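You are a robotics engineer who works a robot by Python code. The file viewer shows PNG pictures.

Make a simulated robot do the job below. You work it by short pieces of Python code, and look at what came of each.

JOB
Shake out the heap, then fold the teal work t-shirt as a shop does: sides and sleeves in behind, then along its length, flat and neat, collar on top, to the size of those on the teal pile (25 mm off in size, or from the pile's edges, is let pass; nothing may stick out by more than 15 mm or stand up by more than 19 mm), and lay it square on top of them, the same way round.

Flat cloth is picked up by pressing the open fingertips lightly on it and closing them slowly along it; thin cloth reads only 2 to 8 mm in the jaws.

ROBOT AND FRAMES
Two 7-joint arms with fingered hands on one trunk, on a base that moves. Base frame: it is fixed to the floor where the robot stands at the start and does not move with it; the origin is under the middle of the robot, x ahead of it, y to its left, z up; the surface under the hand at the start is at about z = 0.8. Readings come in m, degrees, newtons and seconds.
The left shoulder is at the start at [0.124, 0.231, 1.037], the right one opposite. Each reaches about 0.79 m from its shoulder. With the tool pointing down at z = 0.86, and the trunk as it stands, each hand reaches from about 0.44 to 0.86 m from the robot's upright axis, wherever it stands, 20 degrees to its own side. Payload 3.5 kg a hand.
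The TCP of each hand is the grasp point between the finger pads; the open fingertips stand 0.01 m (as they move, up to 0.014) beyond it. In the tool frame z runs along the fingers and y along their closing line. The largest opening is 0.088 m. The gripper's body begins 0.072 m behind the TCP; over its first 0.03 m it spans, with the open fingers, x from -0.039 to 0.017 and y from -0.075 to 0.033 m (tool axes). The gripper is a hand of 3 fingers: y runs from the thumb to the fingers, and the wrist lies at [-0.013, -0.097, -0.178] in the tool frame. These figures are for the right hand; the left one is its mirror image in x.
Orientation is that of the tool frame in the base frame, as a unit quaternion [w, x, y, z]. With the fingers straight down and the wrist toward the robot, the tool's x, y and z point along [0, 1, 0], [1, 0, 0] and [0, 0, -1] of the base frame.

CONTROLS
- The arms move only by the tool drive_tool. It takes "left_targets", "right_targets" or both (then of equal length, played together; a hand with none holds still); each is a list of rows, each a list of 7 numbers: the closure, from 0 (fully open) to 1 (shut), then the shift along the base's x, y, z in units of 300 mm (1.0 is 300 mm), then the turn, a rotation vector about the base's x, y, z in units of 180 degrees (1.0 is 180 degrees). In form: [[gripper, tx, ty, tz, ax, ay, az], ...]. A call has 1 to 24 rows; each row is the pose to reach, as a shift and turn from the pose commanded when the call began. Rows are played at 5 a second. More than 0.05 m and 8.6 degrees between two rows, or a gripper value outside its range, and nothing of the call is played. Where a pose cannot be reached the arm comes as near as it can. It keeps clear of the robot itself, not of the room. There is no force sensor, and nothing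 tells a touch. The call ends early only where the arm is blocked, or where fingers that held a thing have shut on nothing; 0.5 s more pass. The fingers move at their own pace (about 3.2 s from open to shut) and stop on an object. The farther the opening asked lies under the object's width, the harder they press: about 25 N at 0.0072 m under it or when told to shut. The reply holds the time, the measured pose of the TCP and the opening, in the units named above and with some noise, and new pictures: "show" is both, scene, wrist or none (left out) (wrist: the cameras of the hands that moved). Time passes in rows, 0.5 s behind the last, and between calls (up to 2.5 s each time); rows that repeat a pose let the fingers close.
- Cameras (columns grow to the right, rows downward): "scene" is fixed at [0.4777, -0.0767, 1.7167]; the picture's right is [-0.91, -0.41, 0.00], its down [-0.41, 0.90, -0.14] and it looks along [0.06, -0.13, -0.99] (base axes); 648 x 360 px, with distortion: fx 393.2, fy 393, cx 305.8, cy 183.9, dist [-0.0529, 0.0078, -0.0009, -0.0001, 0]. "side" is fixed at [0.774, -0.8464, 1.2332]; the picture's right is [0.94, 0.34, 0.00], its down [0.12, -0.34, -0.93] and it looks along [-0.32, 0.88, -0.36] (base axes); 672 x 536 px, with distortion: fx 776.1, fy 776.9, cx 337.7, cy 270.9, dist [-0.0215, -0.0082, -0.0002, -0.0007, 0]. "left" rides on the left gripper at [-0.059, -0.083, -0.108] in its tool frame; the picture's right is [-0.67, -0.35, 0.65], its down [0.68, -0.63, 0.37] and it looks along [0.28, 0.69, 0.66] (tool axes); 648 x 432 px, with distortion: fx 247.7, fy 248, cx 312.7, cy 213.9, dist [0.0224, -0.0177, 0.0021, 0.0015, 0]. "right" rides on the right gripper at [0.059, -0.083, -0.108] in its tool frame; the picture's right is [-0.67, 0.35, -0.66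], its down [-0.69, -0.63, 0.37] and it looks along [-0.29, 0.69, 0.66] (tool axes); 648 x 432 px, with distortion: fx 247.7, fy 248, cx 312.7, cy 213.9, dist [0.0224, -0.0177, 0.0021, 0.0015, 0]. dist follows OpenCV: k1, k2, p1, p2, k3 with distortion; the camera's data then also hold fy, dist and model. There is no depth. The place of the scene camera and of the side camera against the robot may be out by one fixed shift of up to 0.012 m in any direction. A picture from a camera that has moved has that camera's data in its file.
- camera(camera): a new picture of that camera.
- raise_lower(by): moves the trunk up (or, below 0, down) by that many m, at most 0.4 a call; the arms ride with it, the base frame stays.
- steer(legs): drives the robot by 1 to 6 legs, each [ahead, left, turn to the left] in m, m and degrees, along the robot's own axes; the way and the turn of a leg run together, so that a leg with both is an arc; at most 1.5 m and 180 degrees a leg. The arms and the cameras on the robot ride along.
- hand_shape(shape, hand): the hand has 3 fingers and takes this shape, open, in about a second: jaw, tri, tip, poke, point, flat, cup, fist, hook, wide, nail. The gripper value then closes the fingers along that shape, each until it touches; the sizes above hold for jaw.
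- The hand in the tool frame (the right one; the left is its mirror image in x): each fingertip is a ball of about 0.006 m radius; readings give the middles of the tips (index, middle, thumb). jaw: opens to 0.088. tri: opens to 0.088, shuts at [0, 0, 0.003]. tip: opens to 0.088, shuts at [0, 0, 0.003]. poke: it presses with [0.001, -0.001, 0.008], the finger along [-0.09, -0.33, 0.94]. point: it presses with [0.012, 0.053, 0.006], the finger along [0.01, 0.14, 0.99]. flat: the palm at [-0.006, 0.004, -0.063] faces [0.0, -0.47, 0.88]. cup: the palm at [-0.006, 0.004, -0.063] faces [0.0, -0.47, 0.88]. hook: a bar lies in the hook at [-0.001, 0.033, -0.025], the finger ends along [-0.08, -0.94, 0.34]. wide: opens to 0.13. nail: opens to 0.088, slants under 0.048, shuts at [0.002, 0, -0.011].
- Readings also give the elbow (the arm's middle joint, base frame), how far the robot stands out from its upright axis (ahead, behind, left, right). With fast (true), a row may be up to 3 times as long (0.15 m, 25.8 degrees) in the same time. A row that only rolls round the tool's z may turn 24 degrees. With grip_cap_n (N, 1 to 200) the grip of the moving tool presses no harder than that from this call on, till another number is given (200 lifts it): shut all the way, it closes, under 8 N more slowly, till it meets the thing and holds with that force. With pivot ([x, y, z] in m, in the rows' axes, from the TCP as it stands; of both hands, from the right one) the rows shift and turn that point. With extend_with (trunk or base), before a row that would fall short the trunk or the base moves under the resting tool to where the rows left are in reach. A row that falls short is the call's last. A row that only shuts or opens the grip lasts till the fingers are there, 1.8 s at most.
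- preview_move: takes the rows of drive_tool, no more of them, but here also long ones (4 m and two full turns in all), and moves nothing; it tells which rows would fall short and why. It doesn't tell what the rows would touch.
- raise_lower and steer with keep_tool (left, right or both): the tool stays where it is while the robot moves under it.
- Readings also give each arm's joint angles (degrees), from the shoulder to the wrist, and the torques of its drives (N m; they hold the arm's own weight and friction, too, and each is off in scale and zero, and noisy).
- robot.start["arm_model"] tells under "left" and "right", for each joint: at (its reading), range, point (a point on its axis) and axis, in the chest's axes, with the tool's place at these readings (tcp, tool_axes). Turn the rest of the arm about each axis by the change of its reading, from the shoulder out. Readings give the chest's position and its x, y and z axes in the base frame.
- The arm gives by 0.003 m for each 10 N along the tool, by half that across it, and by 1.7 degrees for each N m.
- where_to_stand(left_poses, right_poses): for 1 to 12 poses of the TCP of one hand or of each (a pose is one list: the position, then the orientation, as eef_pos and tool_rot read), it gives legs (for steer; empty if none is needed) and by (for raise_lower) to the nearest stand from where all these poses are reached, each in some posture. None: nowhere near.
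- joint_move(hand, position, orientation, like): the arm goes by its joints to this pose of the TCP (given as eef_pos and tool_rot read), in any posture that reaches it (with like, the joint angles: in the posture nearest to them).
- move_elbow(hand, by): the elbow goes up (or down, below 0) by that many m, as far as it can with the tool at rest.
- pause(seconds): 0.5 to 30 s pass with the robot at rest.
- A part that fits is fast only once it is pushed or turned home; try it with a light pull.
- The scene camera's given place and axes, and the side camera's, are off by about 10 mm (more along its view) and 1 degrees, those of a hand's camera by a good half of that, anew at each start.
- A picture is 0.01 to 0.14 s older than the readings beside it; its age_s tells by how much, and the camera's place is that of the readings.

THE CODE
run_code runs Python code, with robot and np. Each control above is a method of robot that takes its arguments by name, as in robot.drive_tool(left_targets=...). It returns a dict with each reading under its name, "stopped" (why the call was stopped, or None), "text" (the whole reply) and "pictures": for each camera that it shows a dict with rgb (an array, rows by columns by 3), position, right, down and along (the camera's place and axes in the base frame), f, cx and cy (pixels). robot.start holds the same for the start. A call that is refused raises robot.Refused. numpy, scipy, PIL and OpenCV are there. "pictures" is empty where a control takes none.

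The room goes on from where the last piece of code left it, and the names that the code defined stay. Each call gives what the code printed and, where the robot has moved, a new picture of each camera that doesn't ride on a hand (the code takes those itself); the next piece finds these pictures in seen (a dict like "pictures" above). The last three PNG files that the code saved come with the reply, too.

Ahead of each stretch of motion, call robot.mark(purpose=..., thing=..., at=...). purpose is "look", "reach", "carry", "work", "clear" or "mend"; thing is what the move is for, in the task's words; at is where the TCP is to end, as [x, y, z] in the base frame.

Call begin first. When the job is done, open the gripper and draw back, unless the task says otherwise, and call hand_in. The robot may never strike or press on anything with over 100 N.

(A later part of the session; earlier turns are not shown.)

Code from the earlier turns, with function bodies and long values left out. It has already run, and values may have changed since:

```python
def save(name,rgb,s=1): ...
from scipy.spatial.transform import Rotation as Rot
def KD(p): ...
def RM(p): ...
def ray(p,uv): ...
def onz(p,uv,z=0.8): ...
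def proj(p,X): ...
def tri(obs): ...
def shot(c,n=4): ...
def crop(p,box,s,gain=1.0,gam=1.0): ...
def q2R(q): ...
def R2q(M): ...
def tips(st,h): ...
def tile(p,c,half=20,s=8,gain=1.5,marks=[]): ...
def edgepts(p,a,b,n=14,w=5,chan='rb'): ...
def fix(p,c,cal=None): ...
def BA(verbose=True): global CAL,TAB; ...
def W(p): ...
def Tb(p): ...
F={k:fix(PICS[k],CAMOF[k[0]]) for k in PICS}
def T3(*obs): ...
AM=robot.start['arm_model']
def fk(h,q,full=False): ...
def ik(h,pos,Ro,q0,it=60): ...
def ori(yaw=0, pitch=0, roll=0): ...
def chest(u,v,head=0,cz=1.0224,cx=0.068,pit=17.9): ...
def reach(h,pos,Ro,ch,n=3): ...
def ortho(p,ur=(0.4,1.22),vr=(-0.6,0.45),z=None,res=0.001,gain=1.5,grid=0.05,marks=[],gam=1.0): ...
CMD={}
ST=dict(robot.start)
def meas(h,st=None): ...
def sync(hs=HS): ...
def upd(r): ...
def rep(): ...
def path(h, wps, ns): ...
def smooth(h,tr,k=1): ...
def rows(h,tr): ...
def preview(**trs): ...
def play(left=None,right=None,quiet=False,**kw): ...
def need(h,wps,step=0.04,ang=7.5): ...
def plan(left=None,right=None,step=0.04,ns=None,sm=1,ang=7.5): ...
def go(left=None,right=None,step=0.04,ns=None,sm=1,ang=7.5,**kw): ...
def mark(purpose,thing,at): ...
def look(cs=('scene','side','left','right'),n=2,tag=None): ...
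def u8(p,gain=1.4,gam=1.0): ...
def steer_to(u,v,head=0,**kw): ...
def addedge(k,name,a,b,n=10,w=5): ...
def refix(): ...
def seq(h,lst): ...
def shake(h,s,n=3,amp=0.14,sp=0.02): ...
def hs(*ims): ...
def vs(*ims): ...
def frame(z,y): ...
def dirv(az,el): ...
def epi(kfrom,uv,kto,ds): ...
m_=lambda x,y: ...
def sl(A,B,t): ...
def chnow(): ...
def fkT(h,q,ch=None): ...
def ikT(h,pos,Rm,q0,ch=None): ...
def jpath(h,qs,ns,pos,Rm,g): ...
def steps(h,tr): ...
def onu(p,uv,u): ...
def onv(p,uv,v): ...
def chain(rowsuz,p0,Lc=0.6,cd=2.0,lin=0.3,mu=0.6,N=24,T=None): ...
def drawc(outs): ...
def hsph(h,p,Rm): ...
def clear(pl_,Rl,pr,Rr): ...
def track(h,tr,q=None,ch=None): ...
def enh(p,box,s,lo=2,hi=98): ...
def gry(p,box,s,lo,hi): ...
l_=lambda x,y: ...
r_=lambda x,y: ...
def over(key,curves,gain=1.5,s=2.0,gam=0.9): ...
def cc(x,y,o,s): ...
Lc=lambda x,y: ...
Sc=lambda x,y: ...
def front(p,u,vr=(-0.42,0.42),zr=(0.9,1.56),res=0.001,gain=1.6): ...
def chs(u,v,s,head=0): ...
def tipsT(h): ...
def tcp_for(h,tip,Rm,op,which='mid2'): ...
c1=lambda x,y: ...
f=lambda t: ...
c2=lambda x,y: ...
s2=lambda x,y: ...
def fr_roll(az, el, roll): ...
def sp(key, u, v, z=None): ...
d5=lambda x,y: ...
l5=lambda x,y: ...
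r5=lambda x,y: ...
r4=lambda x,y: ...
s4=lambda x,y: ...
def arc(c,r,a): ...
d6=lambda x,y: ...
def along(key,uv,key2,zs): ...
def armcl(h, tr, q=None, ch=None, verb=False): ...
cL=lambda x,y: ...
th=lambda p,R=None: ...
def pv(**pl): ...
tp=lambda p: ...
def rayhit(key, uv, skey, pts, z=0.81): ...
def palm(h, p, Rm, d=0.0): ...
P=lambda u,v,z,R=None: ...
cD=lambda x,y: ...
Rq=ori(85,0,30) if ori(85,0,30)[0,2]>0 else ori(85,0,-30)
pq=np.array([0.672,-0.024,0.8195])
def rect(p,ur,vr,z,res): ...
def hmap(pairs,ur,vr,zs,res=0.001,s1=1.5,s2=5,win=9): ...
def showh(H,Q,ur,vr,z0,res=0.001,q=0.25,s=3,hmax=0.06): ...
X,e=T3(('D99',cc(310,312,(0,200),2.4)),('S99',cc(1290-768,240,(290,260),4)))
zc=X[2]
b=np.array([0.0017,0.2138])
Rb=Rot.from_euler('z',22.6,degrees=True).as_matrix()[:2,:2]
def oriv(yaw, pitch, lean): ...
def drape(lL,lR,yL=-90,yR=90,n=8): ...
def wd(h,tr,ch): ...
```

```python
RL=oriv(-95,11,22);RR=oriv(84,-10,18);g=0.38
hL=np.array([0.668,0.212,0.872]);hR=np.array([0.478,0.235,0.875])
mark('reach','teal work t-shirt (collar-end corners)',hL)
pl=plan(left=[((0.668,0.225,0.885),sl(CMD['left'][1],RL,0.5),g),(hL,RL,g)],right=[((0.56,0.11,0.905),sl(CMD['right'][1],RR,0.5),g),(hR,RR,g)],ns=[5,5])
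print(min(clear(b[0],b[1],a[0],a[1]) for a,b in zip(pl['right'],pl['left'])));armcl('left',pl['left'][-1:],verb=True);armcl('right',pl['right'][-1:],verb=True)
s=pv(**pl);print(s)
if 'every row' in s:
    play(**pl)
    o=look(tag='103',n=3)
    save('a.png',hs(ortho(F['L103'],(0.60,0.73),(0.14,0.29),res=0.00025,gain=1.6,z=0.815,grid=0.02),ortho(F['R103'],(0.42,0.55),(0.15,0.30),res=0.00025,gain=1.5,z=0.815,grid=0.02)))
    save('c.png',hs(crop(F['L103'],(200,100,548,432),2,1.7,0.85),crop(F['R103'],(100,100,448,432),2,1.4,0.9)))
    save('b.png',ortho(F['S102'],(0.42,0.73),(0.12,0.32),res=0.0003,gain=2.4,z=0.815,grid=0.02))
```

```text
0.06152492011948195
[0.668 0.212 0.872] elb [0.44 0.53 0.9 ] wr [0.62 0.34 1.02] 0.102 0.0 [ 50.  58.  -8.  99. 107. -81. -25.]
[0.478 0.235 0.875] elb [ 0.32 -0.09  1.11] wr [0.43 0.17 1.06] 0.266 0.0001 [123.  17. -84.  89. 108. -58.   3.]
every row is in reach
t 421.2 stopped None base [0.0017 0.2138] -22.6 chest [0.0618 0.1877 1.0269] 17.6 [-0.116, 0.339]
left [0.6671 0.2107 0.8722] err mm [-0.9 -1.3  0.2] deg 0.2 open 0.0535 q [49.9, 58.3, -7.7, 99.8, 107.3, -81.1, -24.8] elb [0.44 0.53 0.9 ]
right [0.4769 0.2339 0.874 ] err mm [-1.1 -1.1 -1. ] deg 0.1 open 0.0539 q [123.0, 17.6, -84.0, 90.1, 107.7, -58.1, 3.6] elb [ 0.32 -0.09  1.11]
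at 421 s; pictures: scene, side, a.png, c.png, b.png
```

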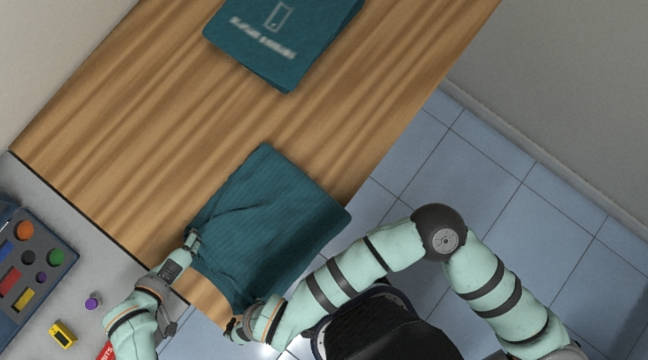

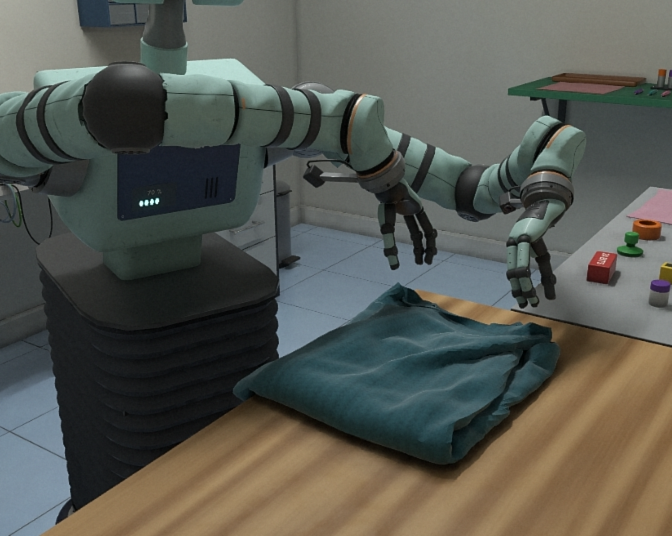

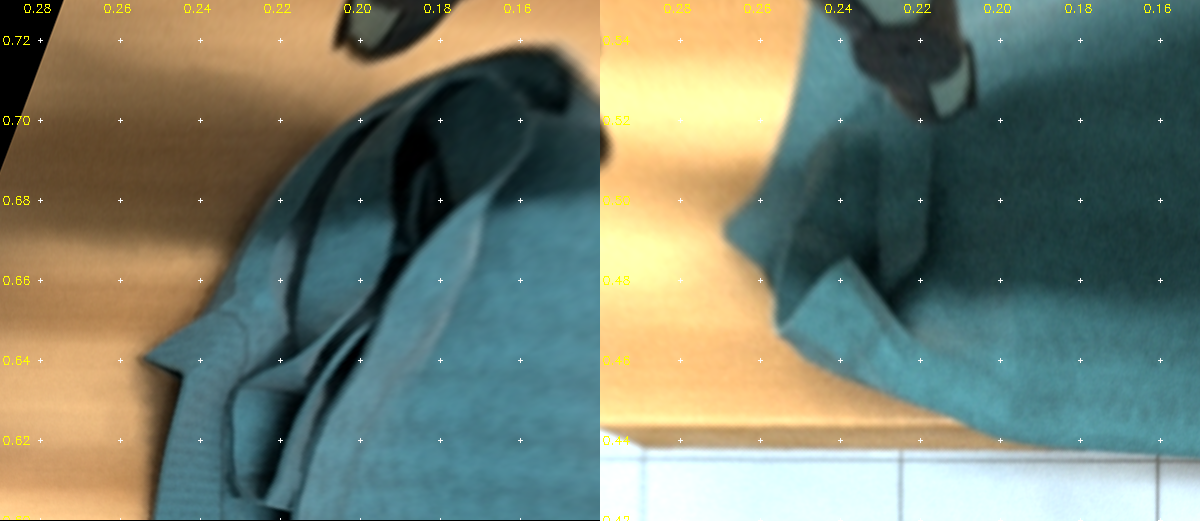

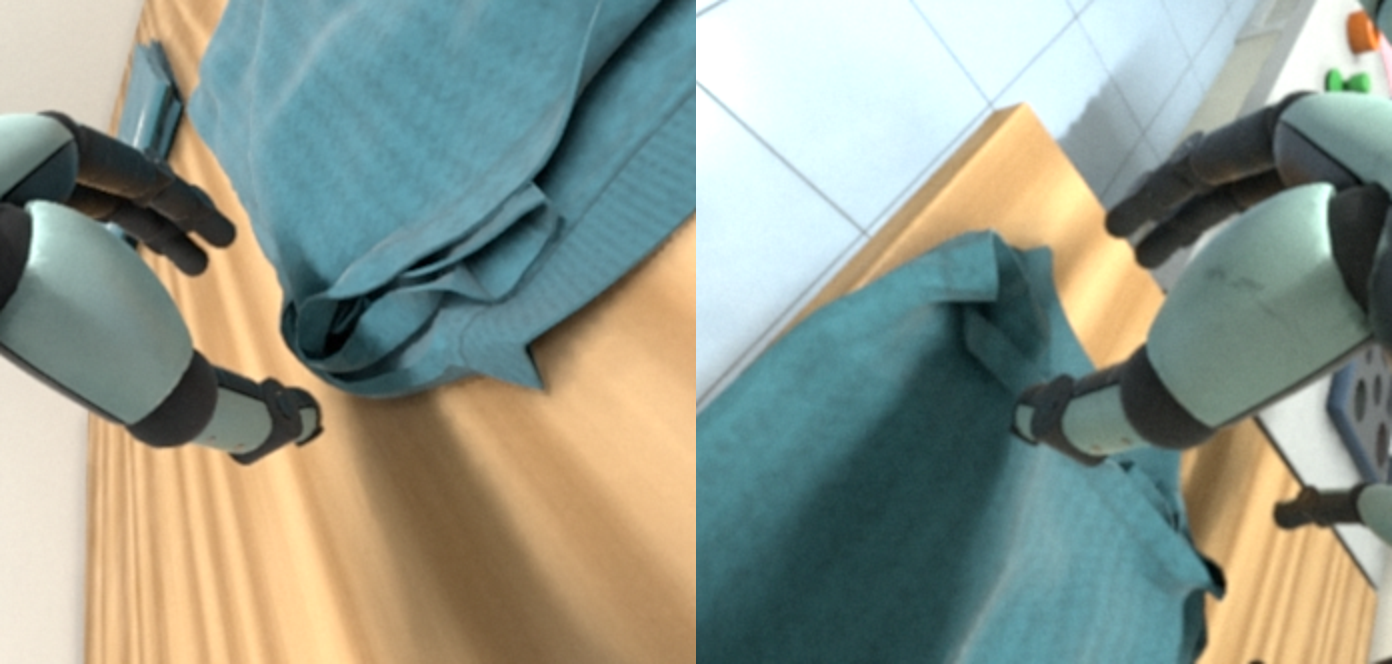

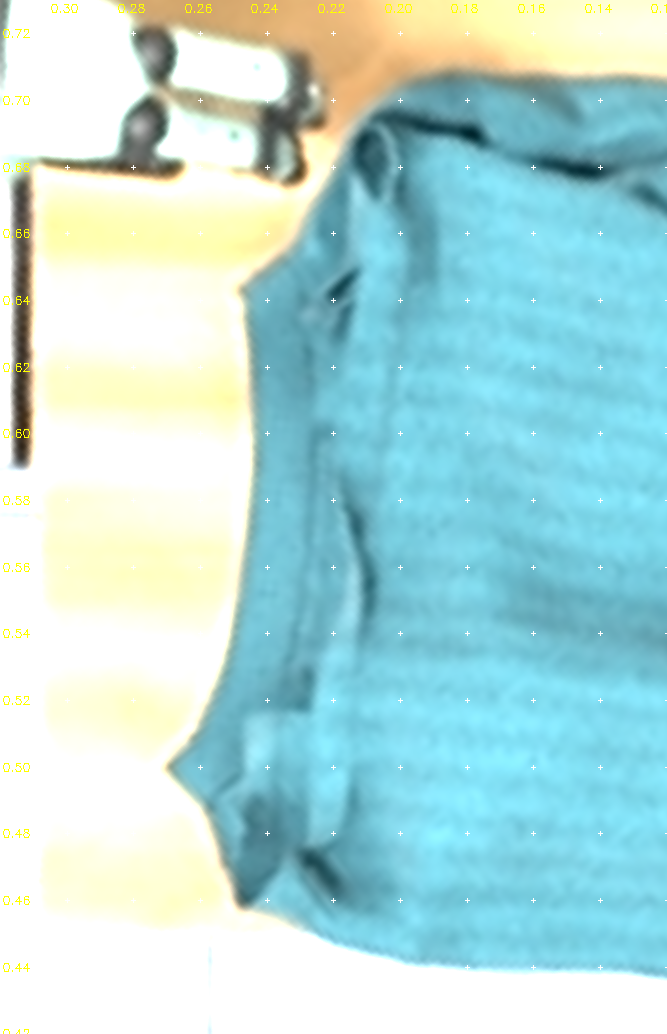

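```python
def tipoff(h,op,w):
    sx=1 if h=='right' else -1
    return np.array({'index':[0.005*sx,0.006+op/2,0.003],'middle':[-0.009*sx,0.006+op/2,0.003],'mid2':[-0.002*sx,0.006+op/2,0.003],'thumb':[0,-0.007-op/2,0.0012]}[w])
def scoop(h,Rm,op,cloth,table,uv,zt):
    # the on-cloth digit over uv, the on-table digit's centre at height zt
    a=Rm@tipoff(h,op,cloth);b=Rm@tipoff(h,op,table)
    return np.array([uv[0]-a[0],uv[1]-a[1],zt-b[2]])
opL,opR=0.047,0.053
RL=oriv(-97,12.5,22);RR=oriv(84,-7,18)
uvL=(0.664,0.180);uvR=(0.473,0.203)
pL=scoop('left',RL,opL,'mid2','thumb',uvL,0.8040);pR=scoop('right',RR,opR,'thumb','index',uvR,0.8035)
gL,gR=1-opL/0.088-0.01,1-opR/0.088-0.01
print(pL,pR)
pl={'left':[(pL+[0,0,dz],RL,gL) for dz in(0.04,0.022,0.008,0.0)],'right':[(pR+[0,0,dz],RR,gR) for dz in(0.04,0.022,0.008,0.0)]}
s=pv(**pl);print(s)
if 'every row' in s:
    play(**pl);print(tipsT('left').round(4),tipsT('right').round(4))
    o=look(('left','right'),tag='104',n=2)
    save('c.png',hs(crop(F['L104'],(200,130,500,400),2.3,1.7,0.85),crop(F['R104'],(150,130,450,400),2.3,1.4,0.9)))
```

```text
[0.6646 0.2094 0.8117] [0.4761 0.2362 0.8118]
every row is in reach
t 422.4 stopped None base [0.0017 0.2138] -22.6 chest [0.0584 0.1876 1.0288] 17.3 [-0.116, 0.339]
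left [0.6618 0.2076 0.8157] err mm [-2.8 -1.7  4. ] deg 0.5 open 0.0466 q [43.4, 52.1, -6.5, 97.9, 103.5, -77.4, -33.8] elb [0.42 0.52 0.86]
right [0.4741 0.2355 0.8148] err mm [-2.  -0.8  3. ] deg 0.4 open 0.0539 q [115.3, 16.1, -87.5, 91.4, 95.1, -50.5, 5.6] elb [ 0.32 -0.1   1.07]
[[0.655  0.1776 0.8176]
 [0.6678 0.1773 0.8223]
 [0.6671 0.236  0.8076]] [[0.4747 0.2674 0.8068]
 [0.4883 0.2681 0.8105]
 [0.4709 0.201  0.8157]]
at 423 s; pictures: scene, side, c.png
```

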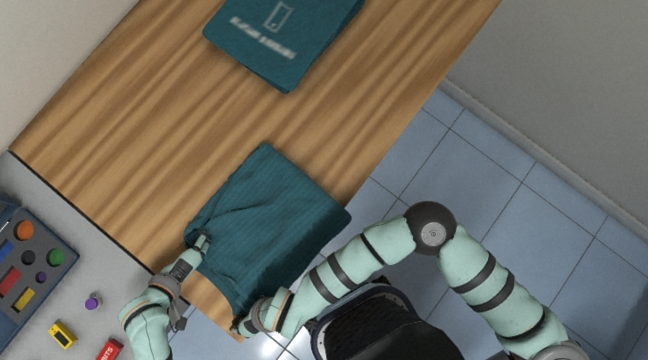

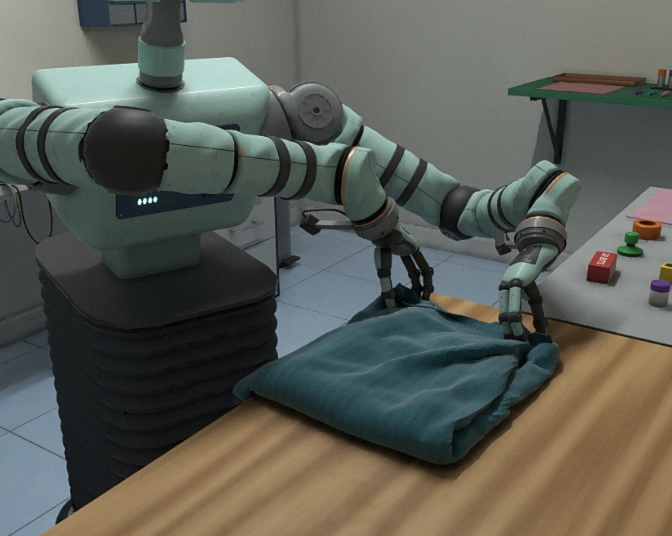

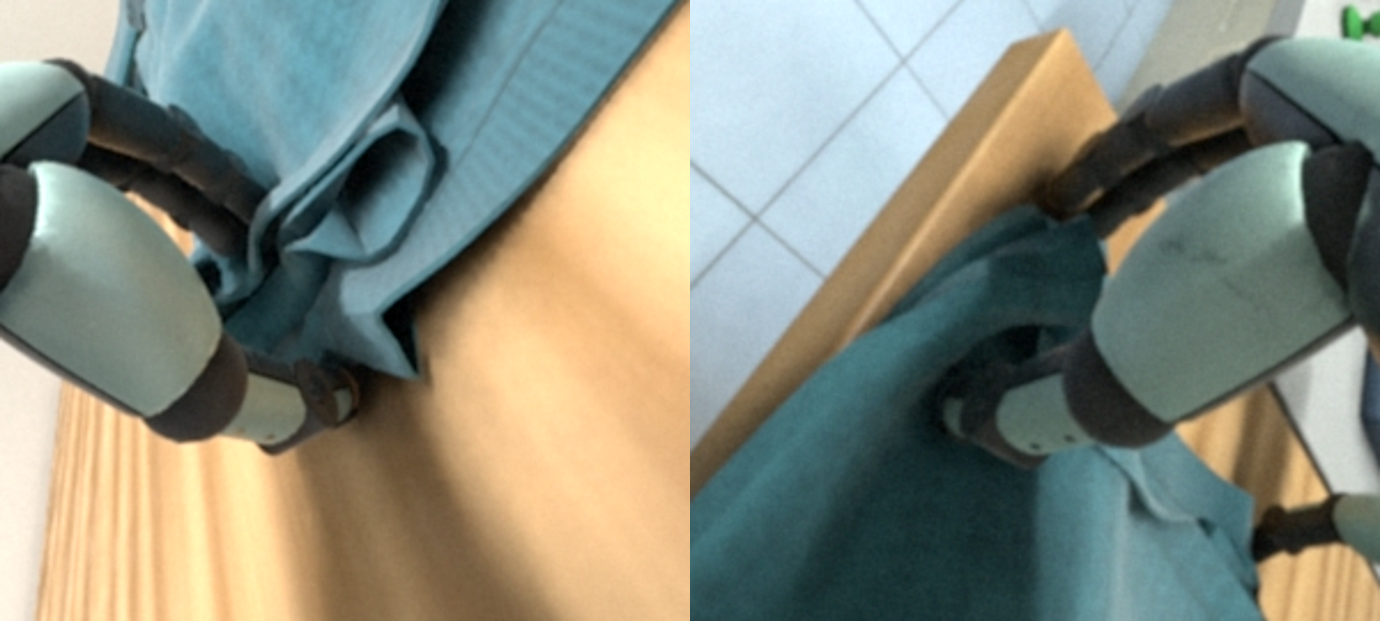

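```python
N=9;Lr=[];Rr_=[]
for i in range(N+3):
    t=min(i,N)/N;tl=min(max(i-0.8,0),N)/N
    oL=opL+(0.010-opL)*tl;oR=opR+(0.010-opR)*tl
    Rl=oriv(-97,15+11*tl,22);Rr=oriv(84,-9-15*tl,18)
    gl=gL+(0.93-gL)*t if i<N else 1.0;gr=gR+(0.93-gR)*t if i<N else 1.0
    Lr.append((scoop('left',Rl,oL,'mid2','thumb',(uvL[0],uvL[1]+0.003*tl),0.8035),Rl,gl));Rr_.append((scoop('right',Rr,oR,'thumb','index',(uvR[0],uvR[1]+0.003*tl),0.803),Rr,gr))
s=pv(left=Lr,right=Rr_);print(s,Lr[-1][0],Rr_[-1][0],armcl('left',Lr[-1:],verb=True))
if 'every row' in s:
    ok=play(left=Lr,right=Rr_);print(ST['left_fingertips'],ST['right_fingertips'])
    if ok:
        mark('carry','teal work t-shirt',(0.95,-0.475,0.865))
        play(**plan(left=[(Lr[-1][0]+[0,0,0.06],oriv(-96,20,22),1.0)],right=[(Rr_[-1][0]+[0,0,0.06],oriv(84,-18,18),1.0)],ns=[4],sm=0))
    o=look(tag='105',n=3)
    save('c.png',hs(crop(F['L105'],(200,100,648,432),1.6,1.7,0.85),crop(F['R105'],(50,100,498,432),1.6,1.4,0.9)))
    save('a.png',crop(F['D105'],(200,220,672,500),2.6,1.6,0.9))
```

```text
[0.662 0.194 0.81 ] elb [0.4  0.51 0.83] wr [0.63 0.36 0.92] 0.049 0.0002 [ 39.  45.  -1.  94. 109. -71. -45.]
every row is in reach [0.6624 0.1941 0.8098] [0.4738 0.2174 0.8115] 0.049
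t 425.6 stopped None base [0.0017 0.2137] -22.6 chest [0.0601 0.1879 1.0283] 17.4 [-0.116, 0.339]
left [0.6611 0.1924 0.8123] err mm [-1.3 -1.6  2.5] deg 0.1 open 0.0092 q [38.9, 45.4, -0.6, 95.4, 108.8, -71.1, -43.9] elb [0.4  0.51 0.83]
right [0.4725 0.2168 0.8125] err mm [-1.3 -0.6  1. ] deg 0.1 open 0.0088 q [123.0, 9.8, -91.3, 84.6, 108.3, -65.7, 5.3] elb [ 0.32 -0.05  1.1 ]
[[-0.0062, 0.0098, 0.0033], [0.0088, 0.0088, 0.0024], [-0.0018, -0.0041, 0.0003]] [[0.0098, 0.0052, 0.0023], [-0.0091, 0.011, 0.0029], [0.001, -0.0053, -0.0006]]
t 427.0 stopped None base [0.0017 0.2138] -22.6 chest [0.0614 0.1873 1.0272] 17.5 [-0.116, 0.339]
left [0.6612 0.1927 0.8697] err mm [-1.1 -1.4 -0.1] deg 0.3 open 0.0053 q [46.2, 53.9, -4.2, 99.9, 107.8, -75.1, -29.7] elb [0.43 0.52 0.88]
right [0.4732 0.2158 0.8711] err mm [-0.6 -1.6 -0.4] deg 0.2 open 0.0064 q [126.2, 16.5, -86.4, 88.9, 112.6, -64.5, 3.7] elb [ 0.31 -0.08  1.12]
at 427 s; pictures: scene, side, c.png, a.png
```

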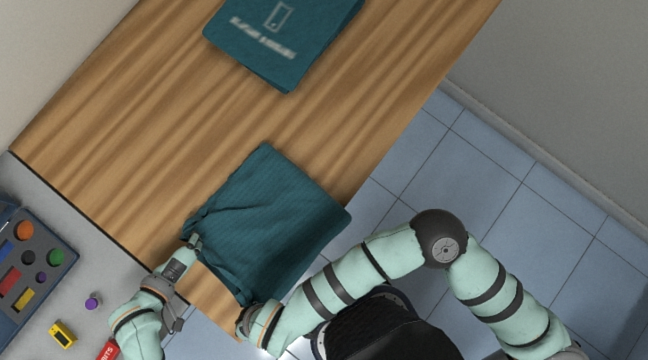

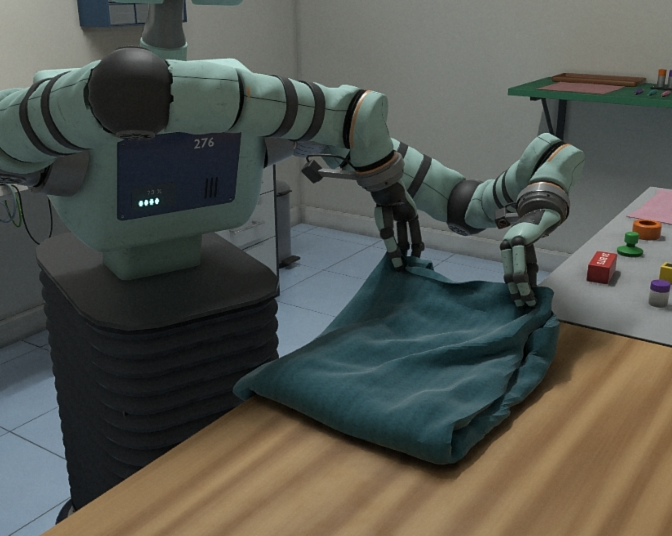

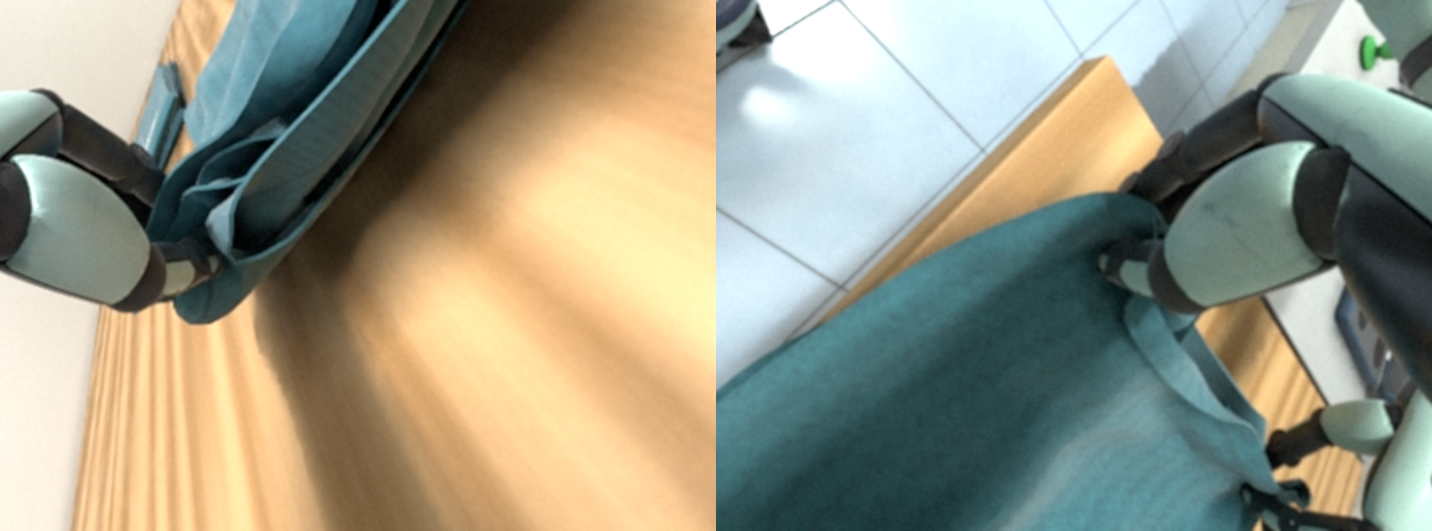

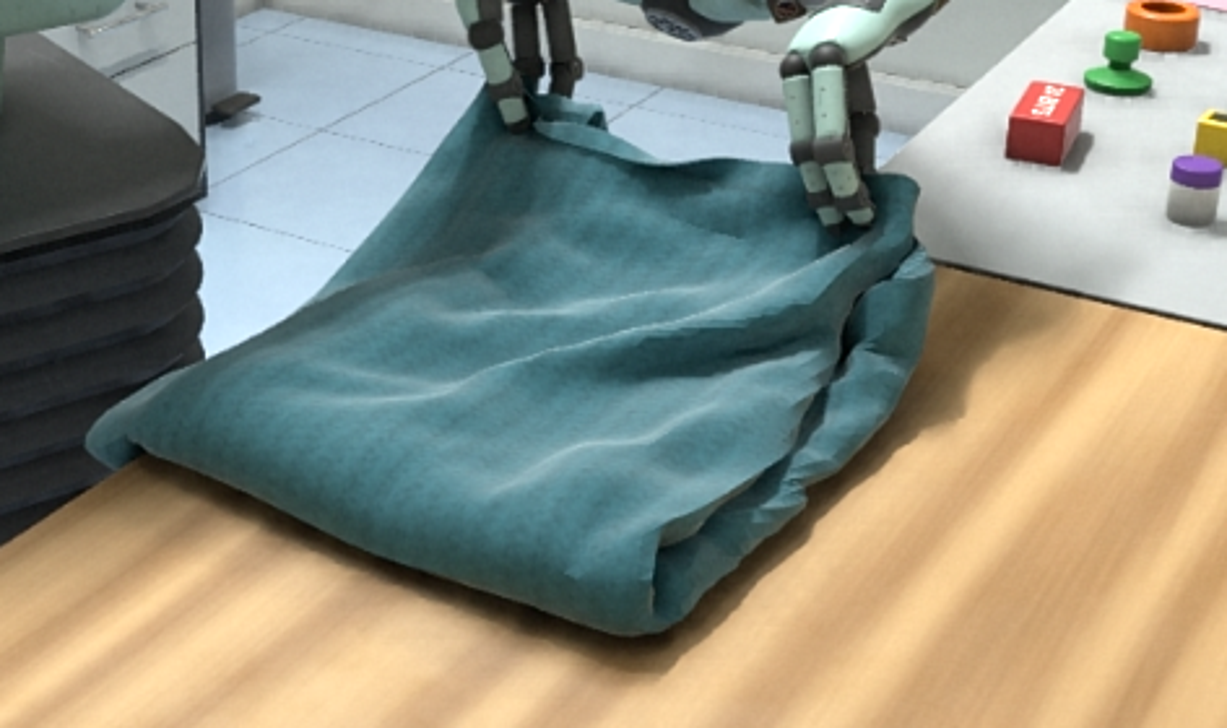

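```python
save('a.png',crop(F['L105'],(260,150,440,330),6,2.0,0.8))
save('b.png',hs(crop(F['S105'],(165,195,235,290),8,3,0.9),crop(F['R105'],(290,240,450,432),4,1.8,0.85)))
```

```text
at 427 s; pictures: a.png, b.png
```

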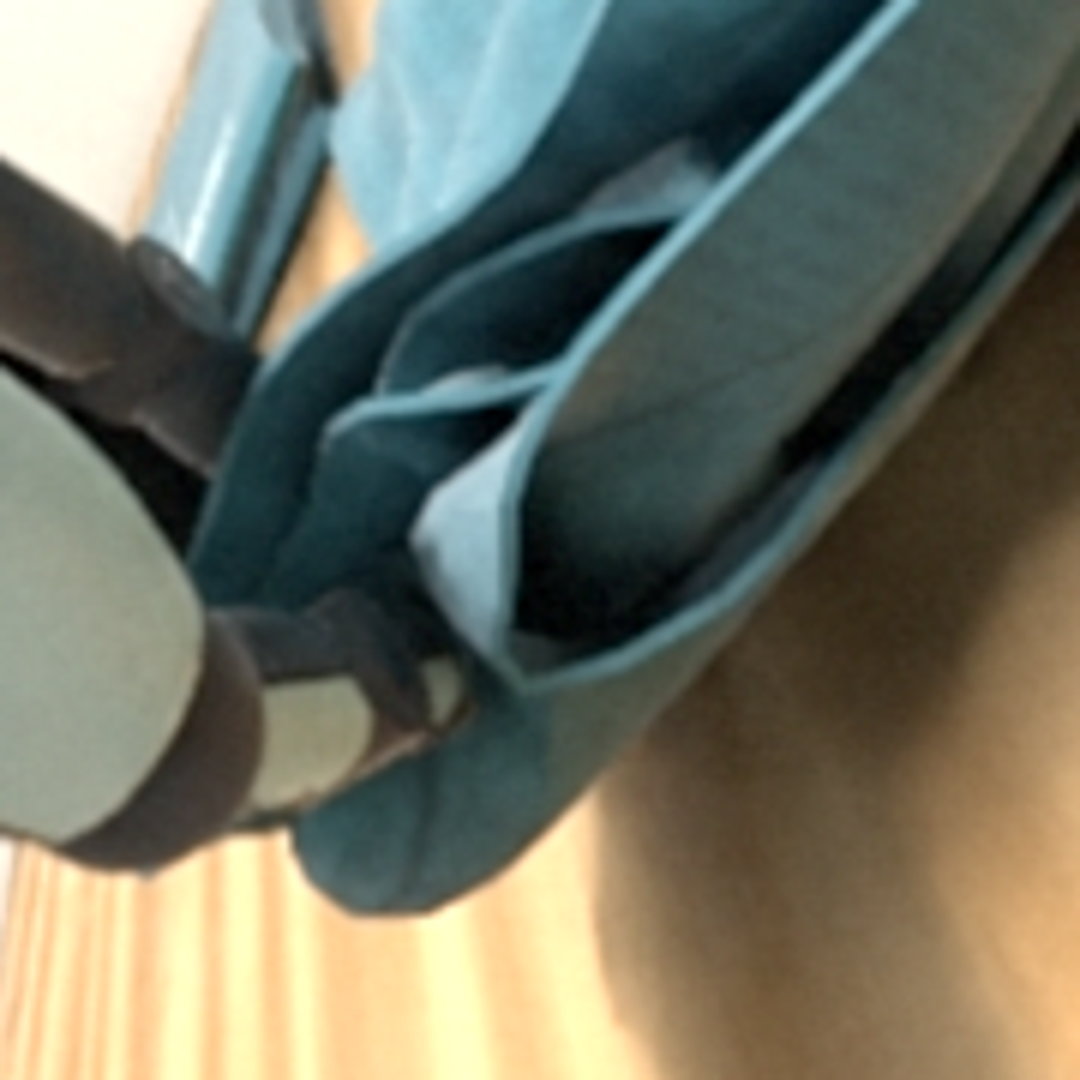

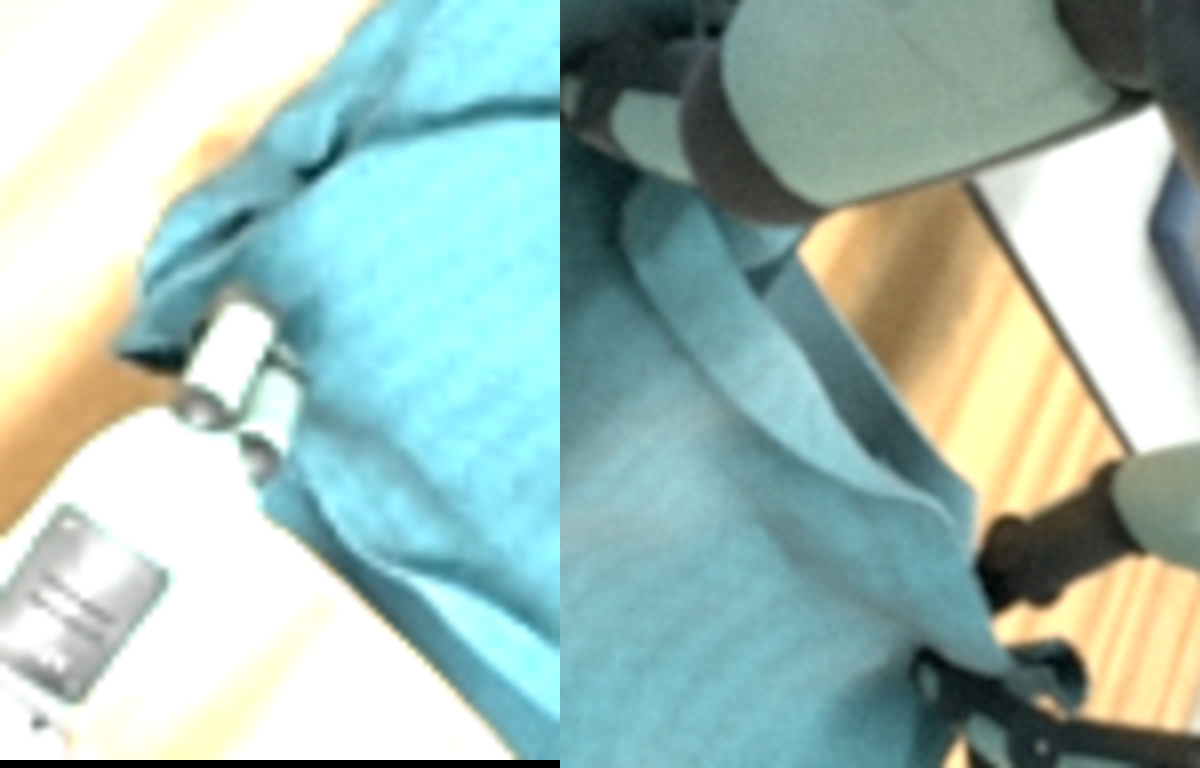

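```python
WL=[((0.666,0.195,0.97),oriv(-94,10,23),1.0),((0.672,0.20,1.06),oriv(-92,2,24),1.0)]
WR=[((0.476,0.210,0.974),oriv(86,-9,19),1.0),((0.480,0.206,1.068),oriv(88,-2,21),1.0)]
pl=plan(left=WL,right=WR,ns=[5,5])
print(min(clear(b[0],b[1],a[0],a[1]) for a,b in zip(pl['right'],pl['left'])))
s=pv(**pl);print(s)
if 'every row' in s:
    play(**pl)
    o=look(tag='106',n=3)
    save('c.png',hs(crop(F['L106'],(200,100,648,432),1.6,1.7,0.85),crop(F['R106'],(50,100,498,432),1.6,1.4,0.9)))
    save('a.png',crop(F['D106'],(280,100,640,440),2.8,1.8,0.9))
```

```text
0.06321397796176796
every row is in reach
t 429.9 stopped None base [0.0017 0.2138] -22.6 chest [0.0614 0.1869 1.0276] 17.5 [-0.116, 0.339]
left [0.6709 0.1983 1.0602] err mm [-1.1 -1.7  0.2] deg 0.2 open 0.0046 q [86.3, 66.5, -22.3, 90.0, 121.0, -103.2, -3.3] elb [0.49 0.49 1.04]
right [0.4791 0.2051 1.068 ] err mm [-0.9 -0.9  0. ] deg 0.3 open 0.0059 q [131.8, 29.2, -67.9, 84.7, 131.8, -71.7, -8.8] elb [ 0.28 -0.13  1.18]
at 431 s; pictures: scene, side, c.png, a.png
```

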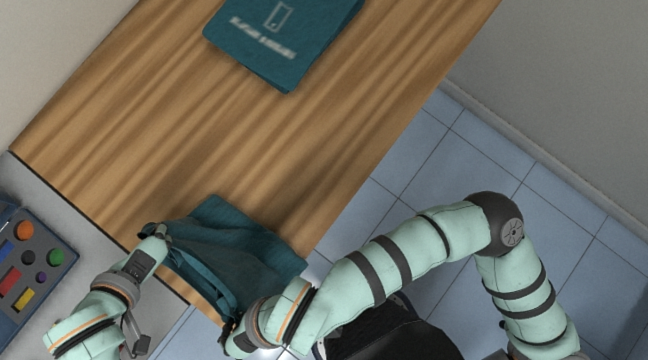

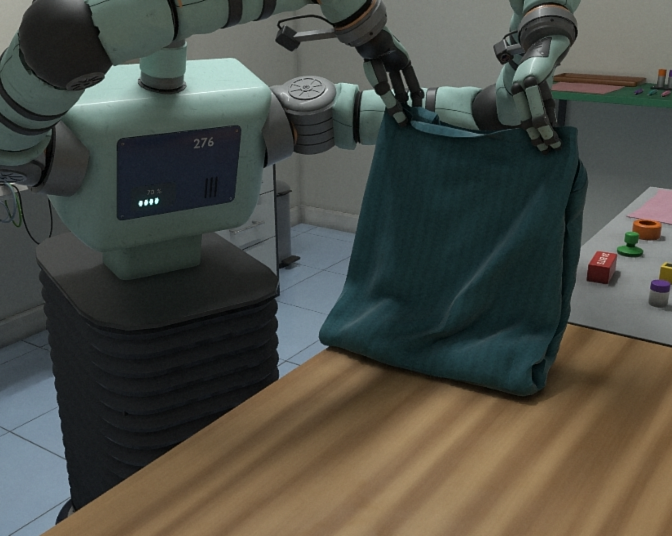

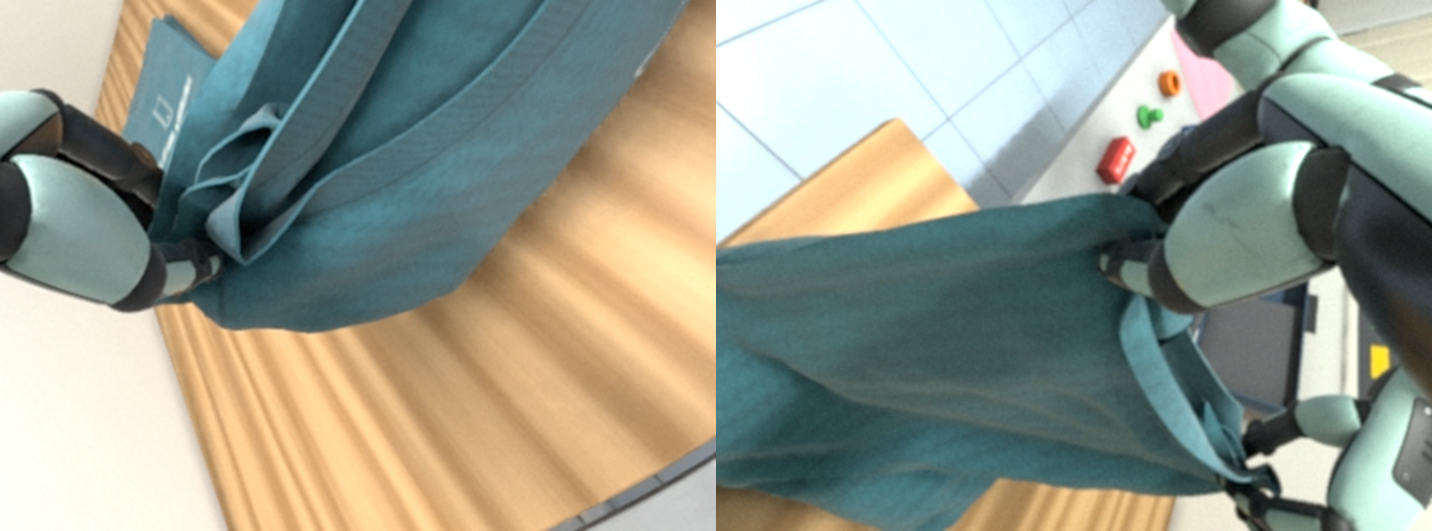

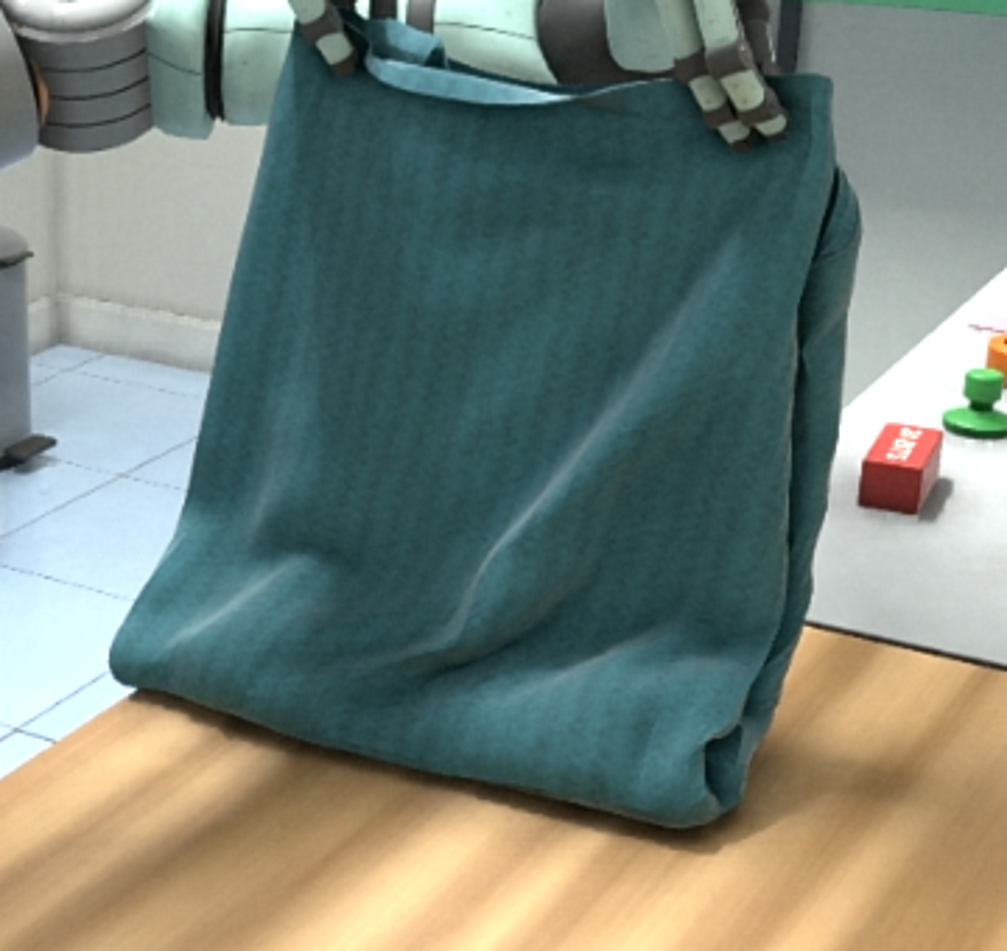

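```python
import inspect
rep()
```

```text
t 429.9 stopped None base [0.0017 0.2138] -22.6 chest [0.0614 0.1869 1.0276] 17.5 [-0.116, 0.339]
left [0.6709 0.1983 1.0602] err mm [-1.1 -1.7  0.2] deg 0.2 open 0.0046 q [86.3, 66.5, -22.3, 90.0, 121.0, -103.2, -3.3] elb [0.49 0.49 1.04]
right [0.4791 0.2051 1.068 ] err mm [-0.9 -0.9  0. ] deg 0.3 open 0.0059 q [131.8, 29.2, -67.9, 84.7, 131.8, -71.7, -8.8] elb [ 0.28 -0.13  1.18]
at 431 s; pictures: none, as the robot has not moved
```

```python
o=look(tag='107')
save('a.png',vs([hs([u8(o['scene']['rgb']),u8(o['side']['rgb'])]),hs([u8(o['left']['rgb']),u8(o['right']['rgb'])])]))
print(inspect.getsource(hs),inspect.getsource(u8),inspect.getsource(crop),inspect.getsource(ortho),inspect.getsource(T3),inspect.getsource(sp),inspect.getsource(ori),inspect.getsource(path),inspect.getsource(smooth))
```

```text
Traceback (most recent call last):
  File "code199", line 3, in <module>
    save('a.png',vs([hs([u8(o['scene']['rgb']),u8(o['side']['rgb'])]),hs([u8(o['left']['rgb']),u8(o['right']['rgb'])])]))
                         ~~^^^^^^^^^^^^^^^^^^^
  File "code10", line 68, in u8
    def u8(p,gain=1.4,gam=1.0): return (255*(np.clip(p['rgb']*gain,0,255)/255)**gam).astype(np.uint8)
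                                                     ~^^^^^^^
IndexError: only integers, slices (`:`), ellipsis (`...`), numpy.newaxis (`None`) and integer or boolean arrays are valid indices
at 431 s; pictures: none, as the robot has not moved
```

```python
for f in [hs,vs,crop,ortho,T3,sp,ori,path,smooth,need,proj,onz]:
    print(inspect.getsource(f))
save('a.png',vs([hs([u8(o['scene']),u8(o['side'])]),hs([u8(o['left']),u8(o['right'])])]))
```

```text
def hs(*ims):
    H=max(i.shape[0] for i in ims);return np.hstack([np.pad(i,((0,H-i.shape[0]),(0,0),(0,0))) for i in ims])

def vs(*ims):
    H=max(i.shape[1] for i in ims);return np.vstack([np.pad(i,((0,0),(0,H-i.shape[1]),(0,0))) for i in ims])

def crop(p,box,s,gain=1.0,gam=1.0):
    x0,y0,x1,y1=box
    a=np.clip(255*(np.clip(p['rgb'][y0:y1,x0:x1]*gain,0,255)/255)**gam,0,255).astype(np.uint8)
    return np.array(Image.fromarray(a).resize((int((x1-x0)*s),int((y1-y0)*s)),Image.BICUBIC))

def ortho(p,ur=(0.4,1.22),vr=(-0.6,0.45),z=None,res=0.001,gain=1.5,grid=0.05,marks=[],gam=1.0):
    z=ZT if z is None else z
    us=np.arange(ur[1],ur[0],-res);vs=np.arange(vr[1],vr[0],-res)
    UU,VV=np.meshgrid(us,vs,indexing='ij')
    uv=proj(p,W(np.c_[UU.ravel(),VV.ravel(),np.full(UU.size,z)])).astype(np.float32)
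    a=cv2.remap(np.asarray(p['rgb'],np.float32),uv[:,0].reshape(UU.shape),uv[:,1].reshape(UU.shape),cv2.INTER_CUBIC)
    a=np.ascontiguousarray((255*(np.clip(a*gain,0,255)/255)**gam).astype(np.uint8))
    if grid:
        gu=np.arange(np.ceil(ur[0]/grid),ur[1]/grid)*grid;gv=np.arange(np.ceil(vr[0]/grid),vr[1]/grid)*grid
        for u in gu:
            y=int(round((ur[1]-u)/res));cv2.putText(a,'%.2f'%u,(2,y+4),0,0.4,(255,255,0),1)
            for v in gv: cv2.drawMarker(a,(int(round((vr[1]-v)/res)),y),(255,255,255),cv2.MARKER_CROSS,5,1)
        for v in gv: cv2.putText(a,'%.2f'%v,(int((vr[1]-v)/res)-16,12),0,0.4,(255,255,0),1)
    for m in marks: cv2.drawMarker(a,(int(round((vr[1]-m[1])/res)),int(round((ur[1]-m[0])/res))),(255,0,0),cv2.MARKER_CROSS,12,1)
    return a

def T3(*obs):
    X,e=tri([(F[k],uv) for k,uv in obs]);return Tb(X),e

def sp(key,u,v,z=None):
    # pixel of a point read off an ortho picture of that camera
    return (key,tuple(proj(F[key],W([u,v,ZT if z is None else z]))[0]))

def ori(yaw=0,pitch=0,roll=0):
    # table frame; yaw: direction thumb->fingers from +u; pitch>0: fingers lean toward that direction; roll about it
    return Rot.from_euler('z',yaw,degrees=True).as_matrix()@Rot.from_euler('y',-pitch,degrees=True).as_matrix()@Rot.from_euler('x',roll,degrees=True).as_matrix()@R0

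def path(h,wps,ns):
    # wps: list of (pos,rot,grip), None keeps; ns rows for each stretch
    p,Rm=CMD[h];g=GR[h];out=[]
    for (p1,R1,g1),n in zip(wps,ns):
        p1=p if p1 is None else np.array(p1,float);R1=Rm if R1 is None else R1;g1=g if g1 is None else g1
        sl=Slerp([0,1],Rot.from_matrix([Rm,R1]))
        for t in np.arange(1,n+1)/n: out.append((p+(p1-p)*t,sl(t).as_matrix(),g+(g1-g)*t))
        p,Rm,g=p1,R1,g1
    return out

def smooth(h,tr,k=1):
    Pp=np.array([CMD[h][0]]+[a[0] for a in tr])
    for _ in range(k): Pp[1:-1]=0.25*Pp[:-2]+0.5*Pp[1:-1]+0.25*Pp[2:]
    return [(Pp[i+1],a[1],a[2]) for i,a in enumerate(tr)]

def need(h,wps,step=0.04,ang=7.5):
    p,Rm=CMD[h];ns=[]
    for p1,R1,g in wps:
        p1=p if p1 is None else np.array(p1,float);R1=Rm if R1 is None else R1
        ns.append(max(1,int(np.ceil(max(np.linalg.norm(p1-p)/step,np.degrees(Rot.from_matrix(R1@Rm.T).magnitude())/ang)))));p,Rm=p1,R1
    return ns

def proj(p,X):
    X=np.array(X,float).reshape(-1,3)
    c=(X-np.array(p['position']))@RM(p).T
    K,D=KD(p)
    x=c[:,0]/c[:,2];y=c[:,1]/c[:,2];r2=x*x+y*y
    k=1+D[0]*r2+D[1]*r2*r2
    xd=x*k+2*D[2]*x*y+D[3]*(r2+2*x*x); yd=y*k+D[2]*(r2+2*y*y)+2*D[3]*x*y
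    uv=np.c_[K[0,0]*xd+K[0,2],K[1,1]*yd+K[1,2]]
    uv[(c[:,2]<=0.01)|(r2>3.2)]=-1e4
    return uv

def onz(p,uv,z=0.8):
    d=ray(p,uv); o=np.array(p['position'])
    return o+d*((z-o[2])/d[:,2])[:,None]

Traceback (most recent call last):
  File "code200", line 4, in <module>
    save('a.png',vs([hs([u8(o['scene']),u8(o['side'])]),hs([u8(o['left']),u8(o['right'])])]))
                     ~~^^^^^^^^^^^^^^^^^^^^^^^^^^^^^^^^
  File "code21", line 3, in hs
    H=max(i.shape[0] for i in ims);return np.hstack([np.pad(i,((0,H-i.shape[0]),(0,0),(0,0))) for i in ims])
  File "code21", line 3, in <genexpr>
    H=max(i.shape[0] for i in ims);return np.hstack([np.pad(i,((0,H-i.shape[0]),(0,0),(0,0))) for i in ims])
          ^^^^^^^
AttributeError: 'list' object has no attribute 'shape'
at 431 s; pictures: none, as the robot has not moved
```

```python
save('a.png',vs(hs(u8(o['scene']),u8(o['side'])),hs(u8(o['left']),u8(o['right']))))
```

```text
at 431 s; pictures: a.png
```

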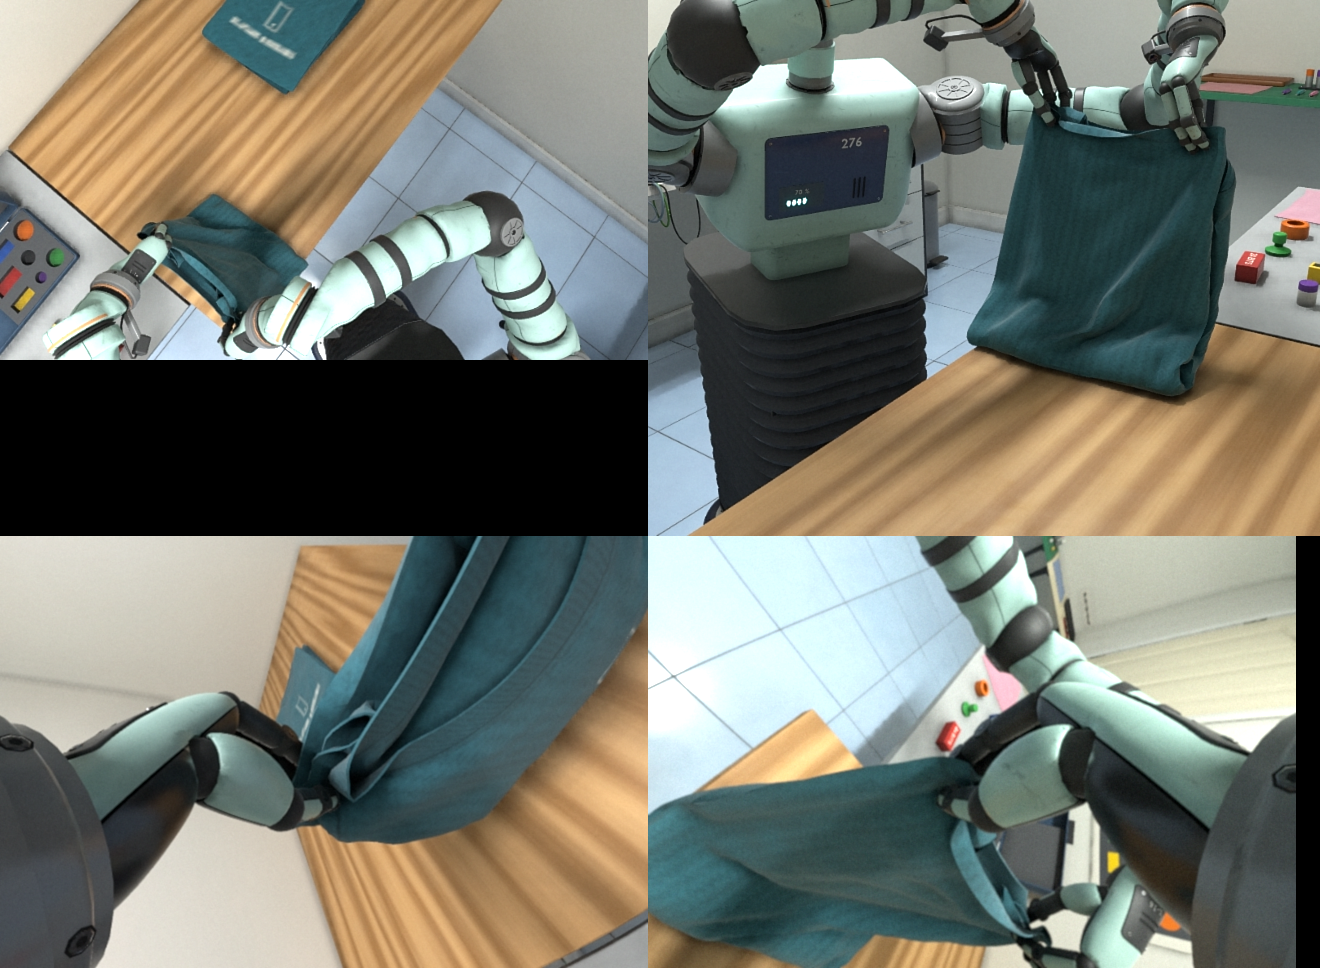

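```python
L1=(np.array([0.682,0.215,1.178]),oriv(-92,2,27),1.0)
R1=(np.array([0.490,0.219,1.186]),oriv(88,-2,25),1.0)
pl=plan(left=[L1],right=[R1],ns=[6])
print(pv(**pl))
print(np.round(wd('left',pl['left'],chnow()),3),np.round(wd('right',pl['right'],chnow()),3))
armcl('left',pl['left'],verb=True);armcl('right',pl['right'],verb=True)
```

```text
every row is in reach
[0.463 0.472 0.481 0.49  0.5   0.511] [0.487 0.497 0.507 0.518 0.529 0.54 ]
[0.674 0.202 1.08 ] elb [0.49 0.48 1.05] wr [0.61 0.31 1.24] 0.254 0.0 [  90.   66.  -23.   87.  122. -106.   -4.]
[0.675 0.205 1.099] elb [0.49 0.48 1.06] wr [0.62 0.31 1.26] 0.267 0.0 [  93.   66.  -24.   84.  124. -108.   -3.]
[0.677 0.208 1.119] elb [0.49 0.47 1.08] wr [0.62 0.31 1.28] 0.279 0.0 [  97.   66.  -25.   81.  125. -110.   -3.]
[0.679 0.21  1.139] elb [0.49 0.47 1.09] wr [0.62 0.31 1.3 ] 0.292 0.0 [ 100.   65.  -26.   78.  126. -112.   -3.]
[0.68  0.212 1.158] elb [0.49 0.46 1.1 ] wr [0.62 0.32 1.32] 0.306 0.0 [ 104.   65.  -27.   74.  127. -115.   -3.]
[0.682 0.215 1.178] elb [0.49 0.45 1.12] wr [0.62 0.32 1.34] 0.319 0.0 [ 108.   64.  -28.   70.  128. -117.   -4.]
[0.482 0.208 1.088] elb [ 0.28 -0.12  1.19] wr [0.42 0.12 1.26] 0.421 0.0 [133.  28. -67.  81. 134. -74. -10.]
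[0.483 0.21  1.107] elb [ 0.28 -0.11  1.19] wr [0.42 0.12 1.28] 0.43 0.0 [135.  28. -66.  78. 136. -76. -10.]
[0.485 0.212 1.127] elb [ 0.28 -0.1   1.2 ] wr [0.42 0.12 1.3 ] 0.439 0.0 [137.  27. -66.  75. 138. -78. -11.]
[0.487 0.215 1.147] elb [ 0.27 -0.1   1.21] wr [0.42 0.13 1.32] 0.448 0.0 [139.  26. -65.  71. 140. -81. -12.]
[0.488 0.217 1.166] elb [ 0.27 -0.08  1.22] wr [0.42 0.13 1.34] 0.457 0.0 [141.  25. -64.  66. 141. -83. -13.]
[0.49  0.219 1.186] elb [ 0.27 -0.07  1.23] wr [0.42 0.13 1.36] 0.465 0.0 [143.  23. -63.  62. 143. -86. -14.]
at 431 s; pictures: scene, side
```

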